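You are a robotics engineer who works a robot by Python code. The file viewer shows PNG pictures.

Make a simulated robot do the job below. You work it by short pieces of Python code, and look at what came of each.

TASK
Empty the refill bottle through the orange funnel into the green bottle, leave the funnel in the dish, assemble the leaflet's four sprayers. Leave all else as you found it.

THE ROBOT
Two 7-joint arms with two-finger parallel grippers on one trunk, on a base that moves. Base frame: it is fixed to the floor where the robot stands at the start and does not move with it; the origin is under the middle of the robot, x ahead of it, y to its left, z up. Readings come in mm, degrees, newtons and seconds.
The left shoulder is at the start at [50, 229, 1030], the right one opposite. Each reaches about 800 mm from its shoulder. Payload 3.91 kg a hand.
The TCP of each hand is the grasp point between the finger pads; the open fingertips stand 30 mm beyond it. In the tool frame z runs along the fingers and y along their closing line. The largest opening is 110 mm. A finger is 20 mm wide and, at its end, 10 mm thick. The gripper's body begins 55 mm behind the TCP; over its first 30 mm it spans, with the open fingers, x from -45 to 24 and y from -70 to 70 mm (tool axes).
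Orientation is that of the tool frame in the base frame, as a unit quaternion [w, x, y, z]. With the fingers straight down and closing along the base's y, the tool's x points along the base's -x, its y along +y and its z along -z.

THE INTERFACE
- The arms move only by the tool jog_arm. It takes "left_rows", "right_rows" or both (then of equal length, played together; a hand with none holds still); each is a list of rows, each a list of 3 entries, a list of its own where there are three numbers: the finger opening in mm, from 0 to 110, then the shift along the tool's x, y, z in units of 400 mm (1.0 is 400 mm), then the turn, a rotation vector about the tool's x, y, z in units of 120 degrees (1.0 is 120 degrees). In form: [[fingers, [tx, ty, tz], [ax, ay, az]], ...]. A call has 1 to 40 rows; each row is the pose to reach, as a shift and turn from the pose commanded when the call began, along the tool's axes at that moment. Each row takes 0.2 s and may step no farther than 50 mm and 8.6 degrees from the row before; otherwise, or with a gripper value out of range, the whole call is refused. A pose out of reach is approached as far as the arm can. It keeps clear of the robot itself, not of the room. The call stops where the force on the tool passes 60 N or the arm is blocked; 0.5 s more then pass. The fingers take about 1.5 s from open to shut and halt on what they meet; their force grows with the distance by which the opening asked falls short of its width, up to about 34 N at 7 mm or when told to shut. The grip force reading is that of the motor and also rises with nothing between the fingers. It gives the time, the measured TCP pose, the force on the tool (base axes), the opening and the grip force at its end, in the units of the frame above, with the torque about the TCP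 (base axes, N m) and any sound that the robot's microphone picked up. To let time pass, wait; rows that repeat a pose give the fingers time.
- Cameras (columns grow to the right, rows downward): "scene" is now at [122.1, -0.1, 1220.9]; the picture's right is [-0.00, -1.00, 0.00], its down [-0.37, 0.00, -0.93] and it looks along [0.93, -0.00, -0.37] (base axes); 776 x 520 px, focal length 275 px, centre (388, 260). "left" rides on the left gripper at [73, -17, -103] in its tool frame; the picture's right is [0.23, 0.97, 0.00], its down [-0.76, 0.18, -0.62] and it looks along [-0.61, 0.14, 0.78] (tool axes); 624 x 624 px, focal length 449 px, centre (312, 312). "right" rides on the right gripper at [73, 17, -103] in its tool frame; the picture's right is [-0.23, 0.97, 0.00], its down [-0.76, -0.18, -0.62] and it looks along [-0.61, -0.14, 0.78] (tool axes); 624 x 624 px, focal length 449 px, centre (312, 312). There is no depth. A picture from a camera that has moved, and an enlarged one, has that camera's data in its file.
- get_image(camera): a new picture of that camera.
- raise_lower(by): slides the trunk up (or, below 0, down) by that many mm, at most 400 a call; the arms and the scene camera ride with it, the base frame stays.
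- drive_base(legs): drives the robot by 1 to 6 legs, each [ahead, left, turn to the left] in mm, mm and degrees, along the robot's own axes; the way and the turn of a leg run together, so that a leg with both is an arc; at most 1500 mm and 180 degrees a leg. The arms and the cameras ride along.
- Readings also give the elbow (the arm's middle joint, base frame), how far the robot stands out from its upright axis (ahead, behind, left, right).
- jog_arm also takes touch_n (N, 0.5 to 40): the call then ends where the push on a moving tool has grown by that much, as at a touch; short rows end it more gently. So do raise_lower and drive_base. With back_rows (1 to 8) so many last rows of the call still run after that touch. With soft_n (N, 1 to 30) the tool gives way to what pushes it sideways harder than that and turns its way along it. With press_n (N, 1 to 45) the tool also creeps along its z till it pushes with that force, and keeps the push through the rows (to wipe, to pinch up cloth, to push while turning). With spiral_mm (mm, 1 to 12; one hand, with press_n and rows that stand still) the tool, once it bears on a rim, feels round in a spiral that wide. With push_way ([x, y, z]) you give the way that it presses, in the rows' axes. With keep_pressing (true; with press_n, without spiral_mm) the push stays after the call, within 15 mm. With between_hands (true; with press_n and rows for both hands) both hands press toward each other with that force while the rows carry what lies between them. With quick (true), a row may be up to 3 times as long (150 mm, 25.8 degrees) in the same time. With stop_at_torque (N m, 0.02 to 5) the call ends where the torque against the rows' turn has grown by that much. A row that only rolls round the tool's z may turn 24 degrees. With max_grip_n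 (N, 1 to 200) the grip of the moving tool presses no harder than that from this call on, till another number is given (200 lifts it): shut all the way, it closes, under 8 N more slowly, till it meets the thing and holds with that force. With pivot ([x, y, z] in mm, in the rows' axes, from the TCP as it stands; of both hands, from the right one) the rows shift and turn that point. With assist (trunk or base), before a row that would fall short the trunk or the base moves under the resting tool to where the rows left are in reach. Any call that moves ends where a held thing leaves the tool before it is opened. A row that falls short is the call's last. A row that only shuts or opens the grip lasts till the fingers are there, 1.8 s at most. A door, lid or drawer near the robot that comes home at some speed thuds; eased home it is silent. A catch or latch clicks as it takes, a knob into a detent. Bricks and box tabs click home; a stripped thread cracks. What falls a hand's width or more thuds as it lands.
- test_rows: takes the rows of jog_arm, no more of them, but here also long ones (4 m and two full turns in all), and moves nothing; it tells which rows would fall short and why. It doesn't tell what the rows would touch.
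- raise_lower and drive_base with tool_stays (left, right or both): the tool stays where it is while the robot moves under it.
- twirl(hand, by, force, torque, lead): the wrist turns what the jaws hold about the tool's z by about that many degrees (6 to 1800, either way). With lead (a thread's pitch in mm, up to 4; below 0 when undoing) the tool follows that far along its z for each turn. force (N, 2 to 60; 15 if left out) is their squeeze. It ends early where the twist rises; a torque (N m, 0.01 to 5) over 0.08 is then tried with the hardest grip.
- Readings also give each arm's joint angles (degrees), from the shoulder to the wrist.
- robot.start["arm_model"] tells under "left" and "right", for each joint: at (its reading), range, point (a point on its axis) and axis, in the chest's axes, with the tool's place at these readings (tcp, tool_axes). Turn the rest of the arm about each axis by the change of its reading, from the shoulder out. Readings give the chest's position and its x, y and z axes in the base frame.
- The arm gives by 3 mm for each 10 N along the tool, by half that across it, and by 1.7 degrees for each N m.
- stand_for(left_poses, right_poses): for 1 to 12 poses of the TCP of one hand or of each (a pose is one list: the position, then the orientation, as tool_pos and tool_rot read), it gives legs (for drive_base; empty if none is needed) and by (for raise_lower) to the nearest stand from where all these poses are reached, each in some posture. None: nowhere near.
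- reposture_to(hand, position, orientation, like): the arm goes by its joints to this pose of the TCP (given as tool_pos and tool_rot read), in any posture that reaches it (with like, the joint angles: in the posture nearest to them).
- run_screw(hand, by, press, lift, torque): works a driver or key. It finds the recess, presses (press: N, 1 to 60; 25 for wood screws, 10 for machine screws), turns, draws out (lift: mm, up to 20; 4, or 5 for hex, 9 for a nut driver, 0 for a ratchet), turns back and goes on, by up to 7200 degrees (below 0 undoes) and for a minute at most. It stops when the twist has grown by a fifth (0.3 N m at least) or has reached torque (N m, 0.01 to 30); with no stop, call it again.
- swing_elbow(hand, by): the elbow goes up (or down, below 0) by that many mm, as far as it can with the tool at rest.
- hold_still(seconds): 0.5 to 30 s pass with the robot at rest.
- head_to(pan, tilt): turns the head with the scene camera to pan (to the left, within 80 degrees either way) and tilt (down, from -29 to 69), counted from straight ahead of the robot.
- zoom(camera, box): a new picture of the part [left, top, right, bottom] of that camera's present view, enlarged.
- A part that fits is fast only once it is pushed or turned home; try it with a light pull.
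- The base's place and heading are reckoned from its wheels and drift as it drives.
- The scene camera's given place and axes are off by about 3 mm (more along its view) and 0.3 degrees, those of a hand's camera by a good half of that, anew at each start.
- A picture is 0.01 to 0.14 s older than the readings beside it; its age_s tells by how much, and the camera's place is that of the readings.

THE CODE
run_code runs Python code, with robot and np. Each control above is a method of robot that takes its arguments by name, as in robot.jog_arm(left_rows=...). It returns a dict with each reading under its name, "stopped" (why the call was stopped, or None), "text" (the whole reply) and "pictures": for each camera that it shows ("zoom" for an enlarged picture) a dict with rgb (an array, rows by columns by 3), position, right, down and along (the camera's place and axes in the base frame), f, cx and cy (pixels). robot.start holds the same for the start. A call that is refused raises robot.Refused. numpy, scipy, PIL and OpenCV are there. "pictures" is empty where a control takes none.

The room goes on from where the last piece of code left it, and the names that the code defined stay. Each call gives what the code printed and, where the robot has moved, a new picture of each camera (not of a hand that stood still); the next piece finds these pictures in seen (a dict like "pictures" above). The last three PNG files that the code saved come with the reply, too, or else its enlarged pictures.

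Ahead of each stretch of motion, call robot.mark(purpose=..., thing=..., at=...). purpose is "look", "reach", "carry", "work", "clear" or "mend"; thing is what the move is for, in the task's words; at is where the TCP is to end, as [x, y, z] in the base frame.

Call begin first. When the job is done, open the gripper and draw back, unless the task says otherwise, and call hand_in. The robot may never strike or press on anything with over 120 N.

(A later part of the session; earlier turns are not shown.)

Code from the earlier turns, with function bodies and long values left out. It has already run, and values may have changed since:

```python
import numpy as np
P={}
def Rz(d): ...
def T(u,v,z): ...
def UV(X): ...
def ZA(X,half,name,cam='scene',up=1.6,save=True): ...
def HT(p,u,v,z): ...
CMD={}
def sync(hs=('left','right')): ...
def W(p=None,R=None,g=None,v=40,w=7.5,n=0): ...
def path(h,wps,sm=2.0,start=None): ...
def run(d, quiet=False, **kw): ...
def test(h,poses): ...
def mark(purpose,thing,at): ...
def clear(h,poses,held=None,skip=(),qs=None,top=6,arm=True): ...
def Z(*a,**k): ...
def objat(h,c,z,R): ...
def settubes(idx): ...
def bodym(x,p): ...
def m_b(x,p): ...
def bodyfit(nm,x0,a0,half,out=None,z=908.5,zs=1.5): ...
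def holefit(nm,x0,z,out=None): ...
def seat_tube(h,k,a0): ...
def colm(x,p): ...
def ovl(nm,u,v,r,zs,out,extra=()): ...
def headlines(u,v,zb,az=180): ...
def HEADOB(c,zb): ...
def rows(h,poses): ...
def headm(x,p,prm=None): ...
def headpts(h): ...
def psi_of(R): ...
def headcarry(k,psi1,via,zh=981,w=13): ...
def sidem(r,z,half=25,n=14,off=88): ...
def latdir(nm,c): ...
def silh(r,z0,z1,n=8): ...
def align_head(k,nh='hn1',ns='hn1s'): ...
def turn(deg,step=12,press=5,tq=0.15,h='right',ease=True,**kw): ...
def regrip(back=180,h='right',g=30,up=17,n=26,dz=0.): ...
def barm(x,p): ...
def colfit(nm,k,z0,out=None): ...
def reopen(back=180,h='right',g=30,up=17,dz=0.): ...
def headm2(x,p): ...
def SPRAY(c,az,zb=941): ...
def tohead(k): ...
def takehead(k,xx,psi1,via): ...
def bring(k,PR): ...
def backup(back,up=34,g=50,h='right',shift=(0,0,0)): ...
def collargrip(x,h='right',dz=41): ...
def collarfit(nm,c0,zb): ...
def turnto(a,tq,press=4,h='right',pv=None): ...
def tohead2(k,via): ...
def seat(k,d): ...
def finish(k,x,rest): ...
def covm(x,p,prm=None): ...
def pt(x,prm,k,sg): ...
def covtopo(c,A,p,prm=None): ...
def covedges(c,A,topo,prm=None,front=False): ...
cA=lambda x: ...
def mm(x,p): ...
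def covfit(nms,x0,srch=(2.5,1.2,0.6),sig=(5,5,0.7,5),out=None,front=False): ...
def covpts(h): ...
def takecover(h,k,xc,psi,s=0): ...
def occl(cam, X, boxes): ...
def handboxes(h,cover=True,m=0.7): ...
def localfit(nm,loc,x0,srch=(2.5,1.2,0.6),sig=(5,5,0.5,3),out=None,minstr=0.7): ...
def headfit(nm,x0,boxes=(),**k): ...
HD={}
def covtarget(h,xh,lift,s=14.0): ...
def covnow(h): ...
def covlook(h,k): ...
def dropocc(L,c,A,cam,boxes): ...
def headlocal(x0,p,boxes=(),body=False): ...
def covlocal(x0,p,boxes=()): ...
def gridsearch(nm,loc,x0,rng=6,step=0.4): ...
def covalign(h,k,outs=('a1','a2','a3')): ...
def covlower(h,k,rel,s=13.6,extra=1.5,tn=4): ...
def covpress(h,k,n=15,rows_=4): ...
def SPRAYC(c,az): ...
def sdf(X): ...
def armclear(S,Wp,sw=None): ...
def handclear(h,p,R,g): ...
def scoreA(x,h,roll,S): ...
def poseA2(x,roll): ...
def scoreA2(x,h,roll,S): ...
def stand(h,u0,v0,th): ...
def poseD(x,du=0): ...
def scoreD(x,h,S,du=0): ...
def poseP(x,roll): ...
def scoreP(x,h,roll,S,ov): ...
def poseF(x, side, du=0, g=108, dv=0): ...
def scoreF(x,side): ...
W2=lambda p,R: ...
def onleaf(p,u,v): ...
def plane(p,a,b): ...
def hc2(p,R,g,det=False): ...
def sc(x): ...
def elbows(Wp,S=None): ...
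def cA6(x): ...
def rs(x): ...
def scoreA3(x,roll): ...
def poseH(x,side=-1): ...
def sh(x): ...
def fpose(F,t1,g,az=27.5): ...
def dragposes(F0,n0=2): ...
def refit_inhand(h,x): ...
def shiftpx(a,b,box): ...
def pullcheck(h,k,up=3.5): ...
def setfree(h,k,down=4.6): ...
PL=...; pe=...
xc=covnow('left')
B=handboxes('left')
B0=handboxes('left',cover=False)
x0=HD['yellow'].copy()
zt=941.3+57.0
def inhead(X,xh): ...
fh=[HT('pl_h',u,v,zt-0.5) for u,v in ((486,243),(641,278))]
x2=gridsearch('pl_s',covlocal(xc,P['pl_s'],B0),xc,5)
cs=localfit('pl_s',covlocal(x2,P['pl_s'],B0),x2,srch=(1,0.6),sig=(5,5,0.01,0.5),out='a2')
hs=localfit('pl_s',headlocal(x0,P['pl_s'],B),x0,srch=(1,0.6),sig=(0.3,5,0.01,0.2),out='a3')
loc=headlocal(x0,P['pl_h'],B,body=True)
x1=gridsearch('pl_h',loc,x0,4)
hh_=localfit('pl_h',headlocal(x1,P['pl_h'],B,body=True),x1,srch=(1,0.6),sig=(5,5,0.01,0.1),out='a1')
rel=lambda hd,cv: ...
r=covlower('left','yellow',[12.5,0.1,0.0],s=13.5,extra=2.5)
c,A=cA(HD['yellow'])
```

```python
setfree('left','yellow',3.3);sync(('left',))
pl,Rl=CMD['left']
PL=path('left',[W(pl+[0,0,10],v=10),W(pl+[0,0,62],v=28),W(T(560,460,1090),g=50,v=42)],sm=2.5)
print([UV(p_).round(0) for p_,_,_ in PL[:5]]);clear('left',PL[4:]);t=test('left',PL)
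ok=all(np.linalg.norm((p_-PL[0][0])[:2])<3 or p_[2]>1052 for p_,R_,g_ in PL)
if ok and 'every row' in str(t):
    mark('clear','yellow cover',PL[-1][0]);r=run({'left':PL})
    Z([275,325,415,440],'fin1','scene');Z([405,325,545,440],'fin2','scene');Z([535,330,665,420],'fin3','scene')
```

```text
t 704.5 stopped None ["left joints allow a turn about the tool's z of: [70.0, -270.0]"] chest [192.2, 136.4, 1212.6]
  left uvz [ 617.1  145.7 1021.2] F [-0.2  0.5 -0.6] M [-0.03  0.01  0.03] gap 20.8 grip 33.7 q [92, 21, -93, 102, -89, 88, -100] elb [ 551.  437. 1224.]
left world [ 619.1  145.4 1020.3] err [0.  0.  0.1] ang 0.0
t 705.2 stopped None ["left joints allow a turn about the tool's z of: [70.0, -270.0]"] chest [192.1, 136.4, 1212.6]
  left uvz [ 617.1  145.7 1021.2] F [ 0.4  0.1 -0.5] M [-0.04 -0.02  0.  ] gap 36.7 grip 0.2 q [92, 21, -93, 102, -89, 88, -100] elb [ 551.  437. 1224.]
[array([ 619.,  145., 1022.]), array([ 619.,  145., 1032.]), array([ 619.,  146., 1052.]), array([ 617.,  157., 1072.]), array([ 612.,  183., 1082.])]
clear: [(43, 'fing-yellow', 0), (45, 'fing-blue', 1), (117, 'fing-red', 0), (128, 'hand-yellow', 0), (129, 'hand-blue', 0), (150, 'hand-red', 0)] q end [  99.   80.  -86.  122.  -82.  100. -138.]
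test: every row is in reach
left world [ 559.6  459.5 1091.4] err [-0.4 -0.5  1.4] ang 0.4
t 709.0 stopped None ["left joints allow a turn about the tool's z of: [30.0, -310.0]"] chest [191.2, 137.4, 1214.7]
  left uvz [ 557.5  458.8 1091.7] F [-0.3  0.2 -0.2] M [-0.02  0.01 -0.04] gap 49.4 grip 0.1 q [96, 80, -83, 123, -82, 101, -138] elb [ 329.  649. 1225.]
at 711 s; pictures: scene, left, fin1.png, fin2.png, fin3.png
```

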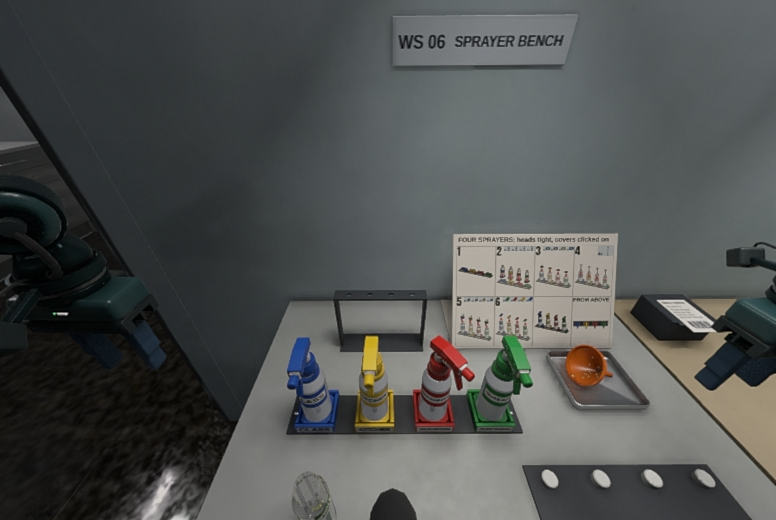

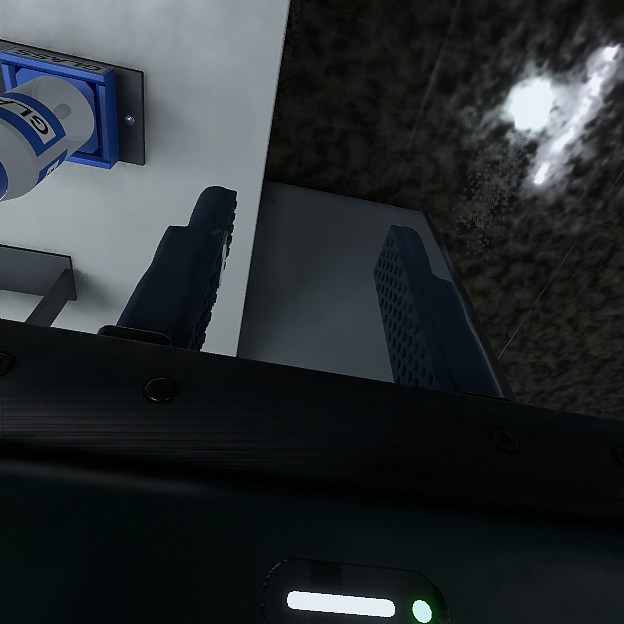

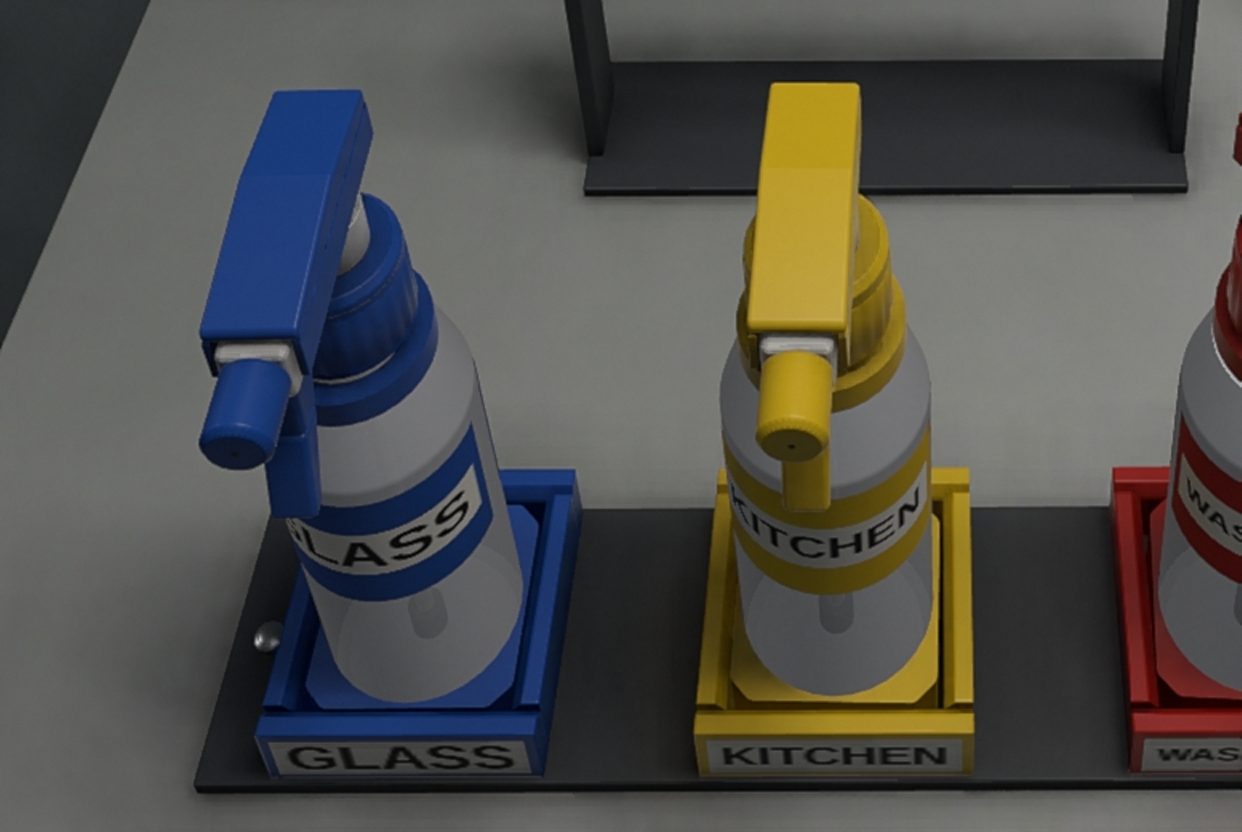

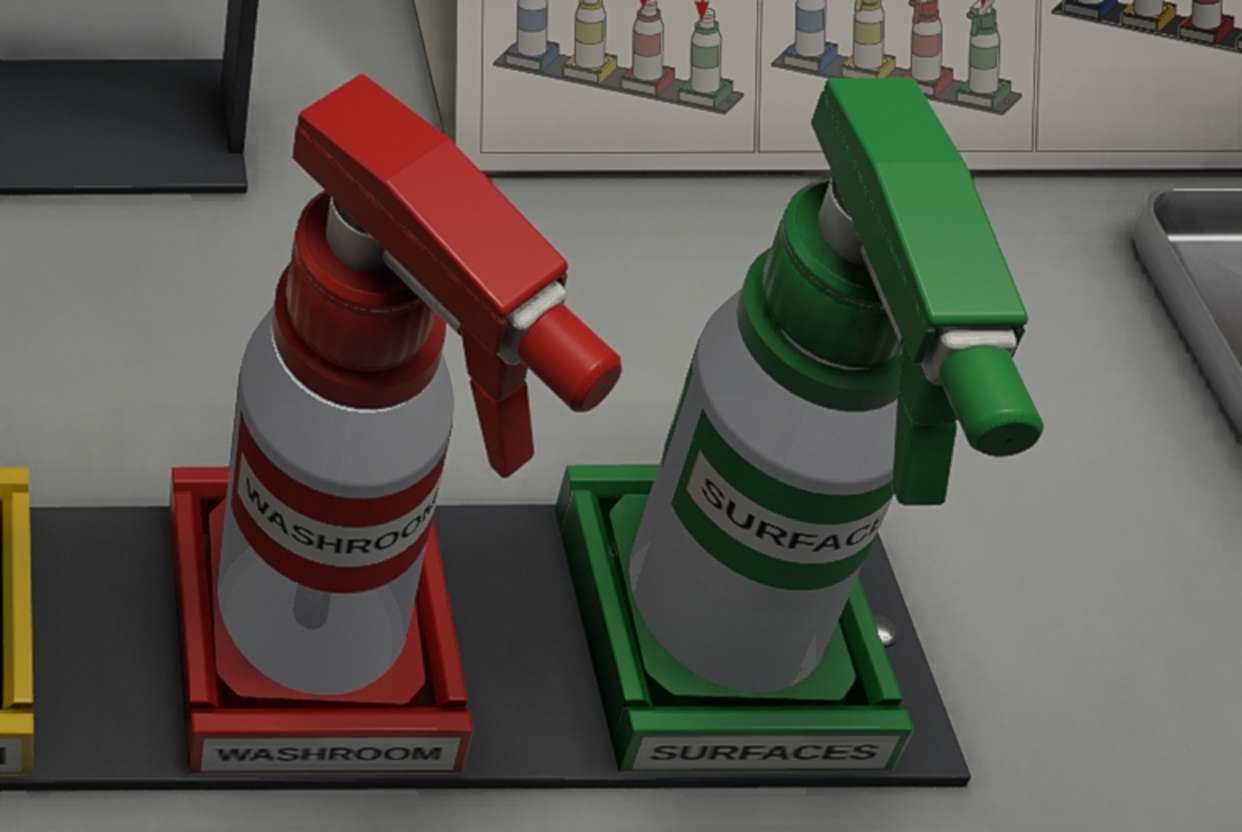

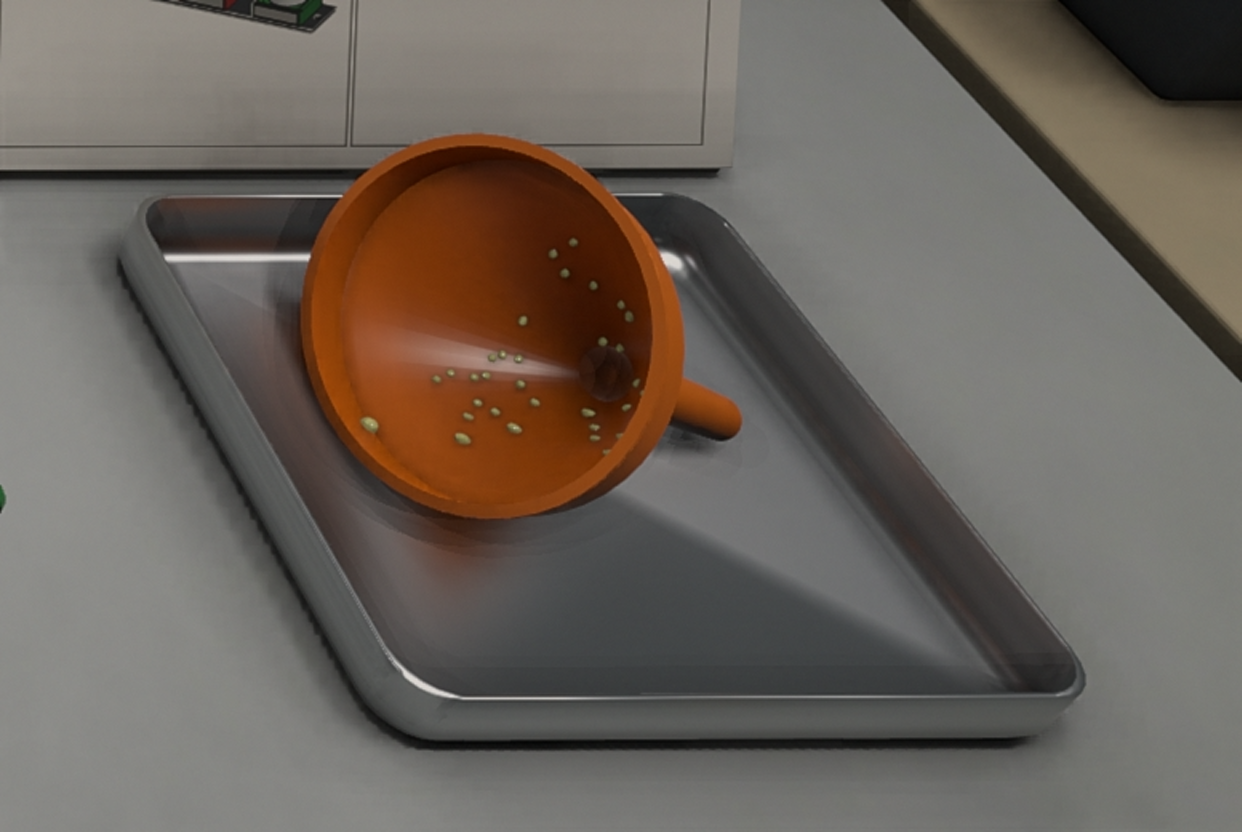

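```python
from PIL import Image
r = robot.get_image(camera="scene")
p = r["pictures"]["scene"]
im = Image.fromarray(np.asarray(p["rgb"]).astype(np.uint8))
im = im.resize((im.width*2, im.height*2), Image.LANCZOS)
im.save("final_scene.png")
print(r["text"][:1500])
```

```text
taken
at 713 s; pictures: final_scene.png
```

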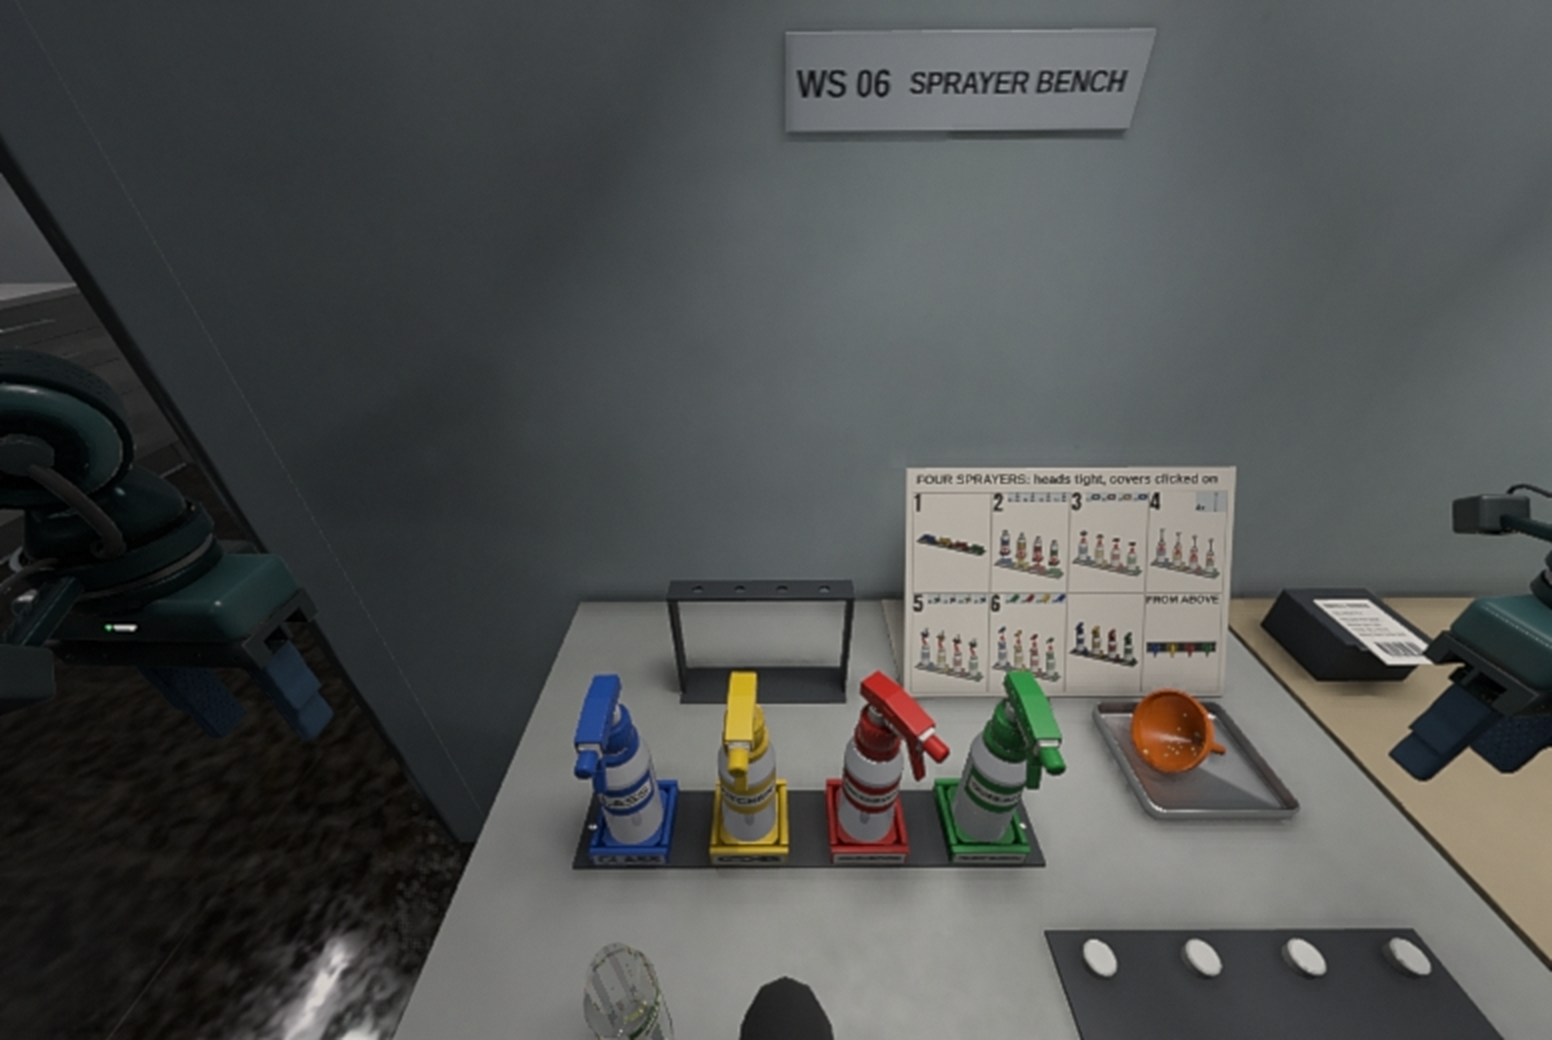

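Request:
hand_in()

```text
Handed in.
```

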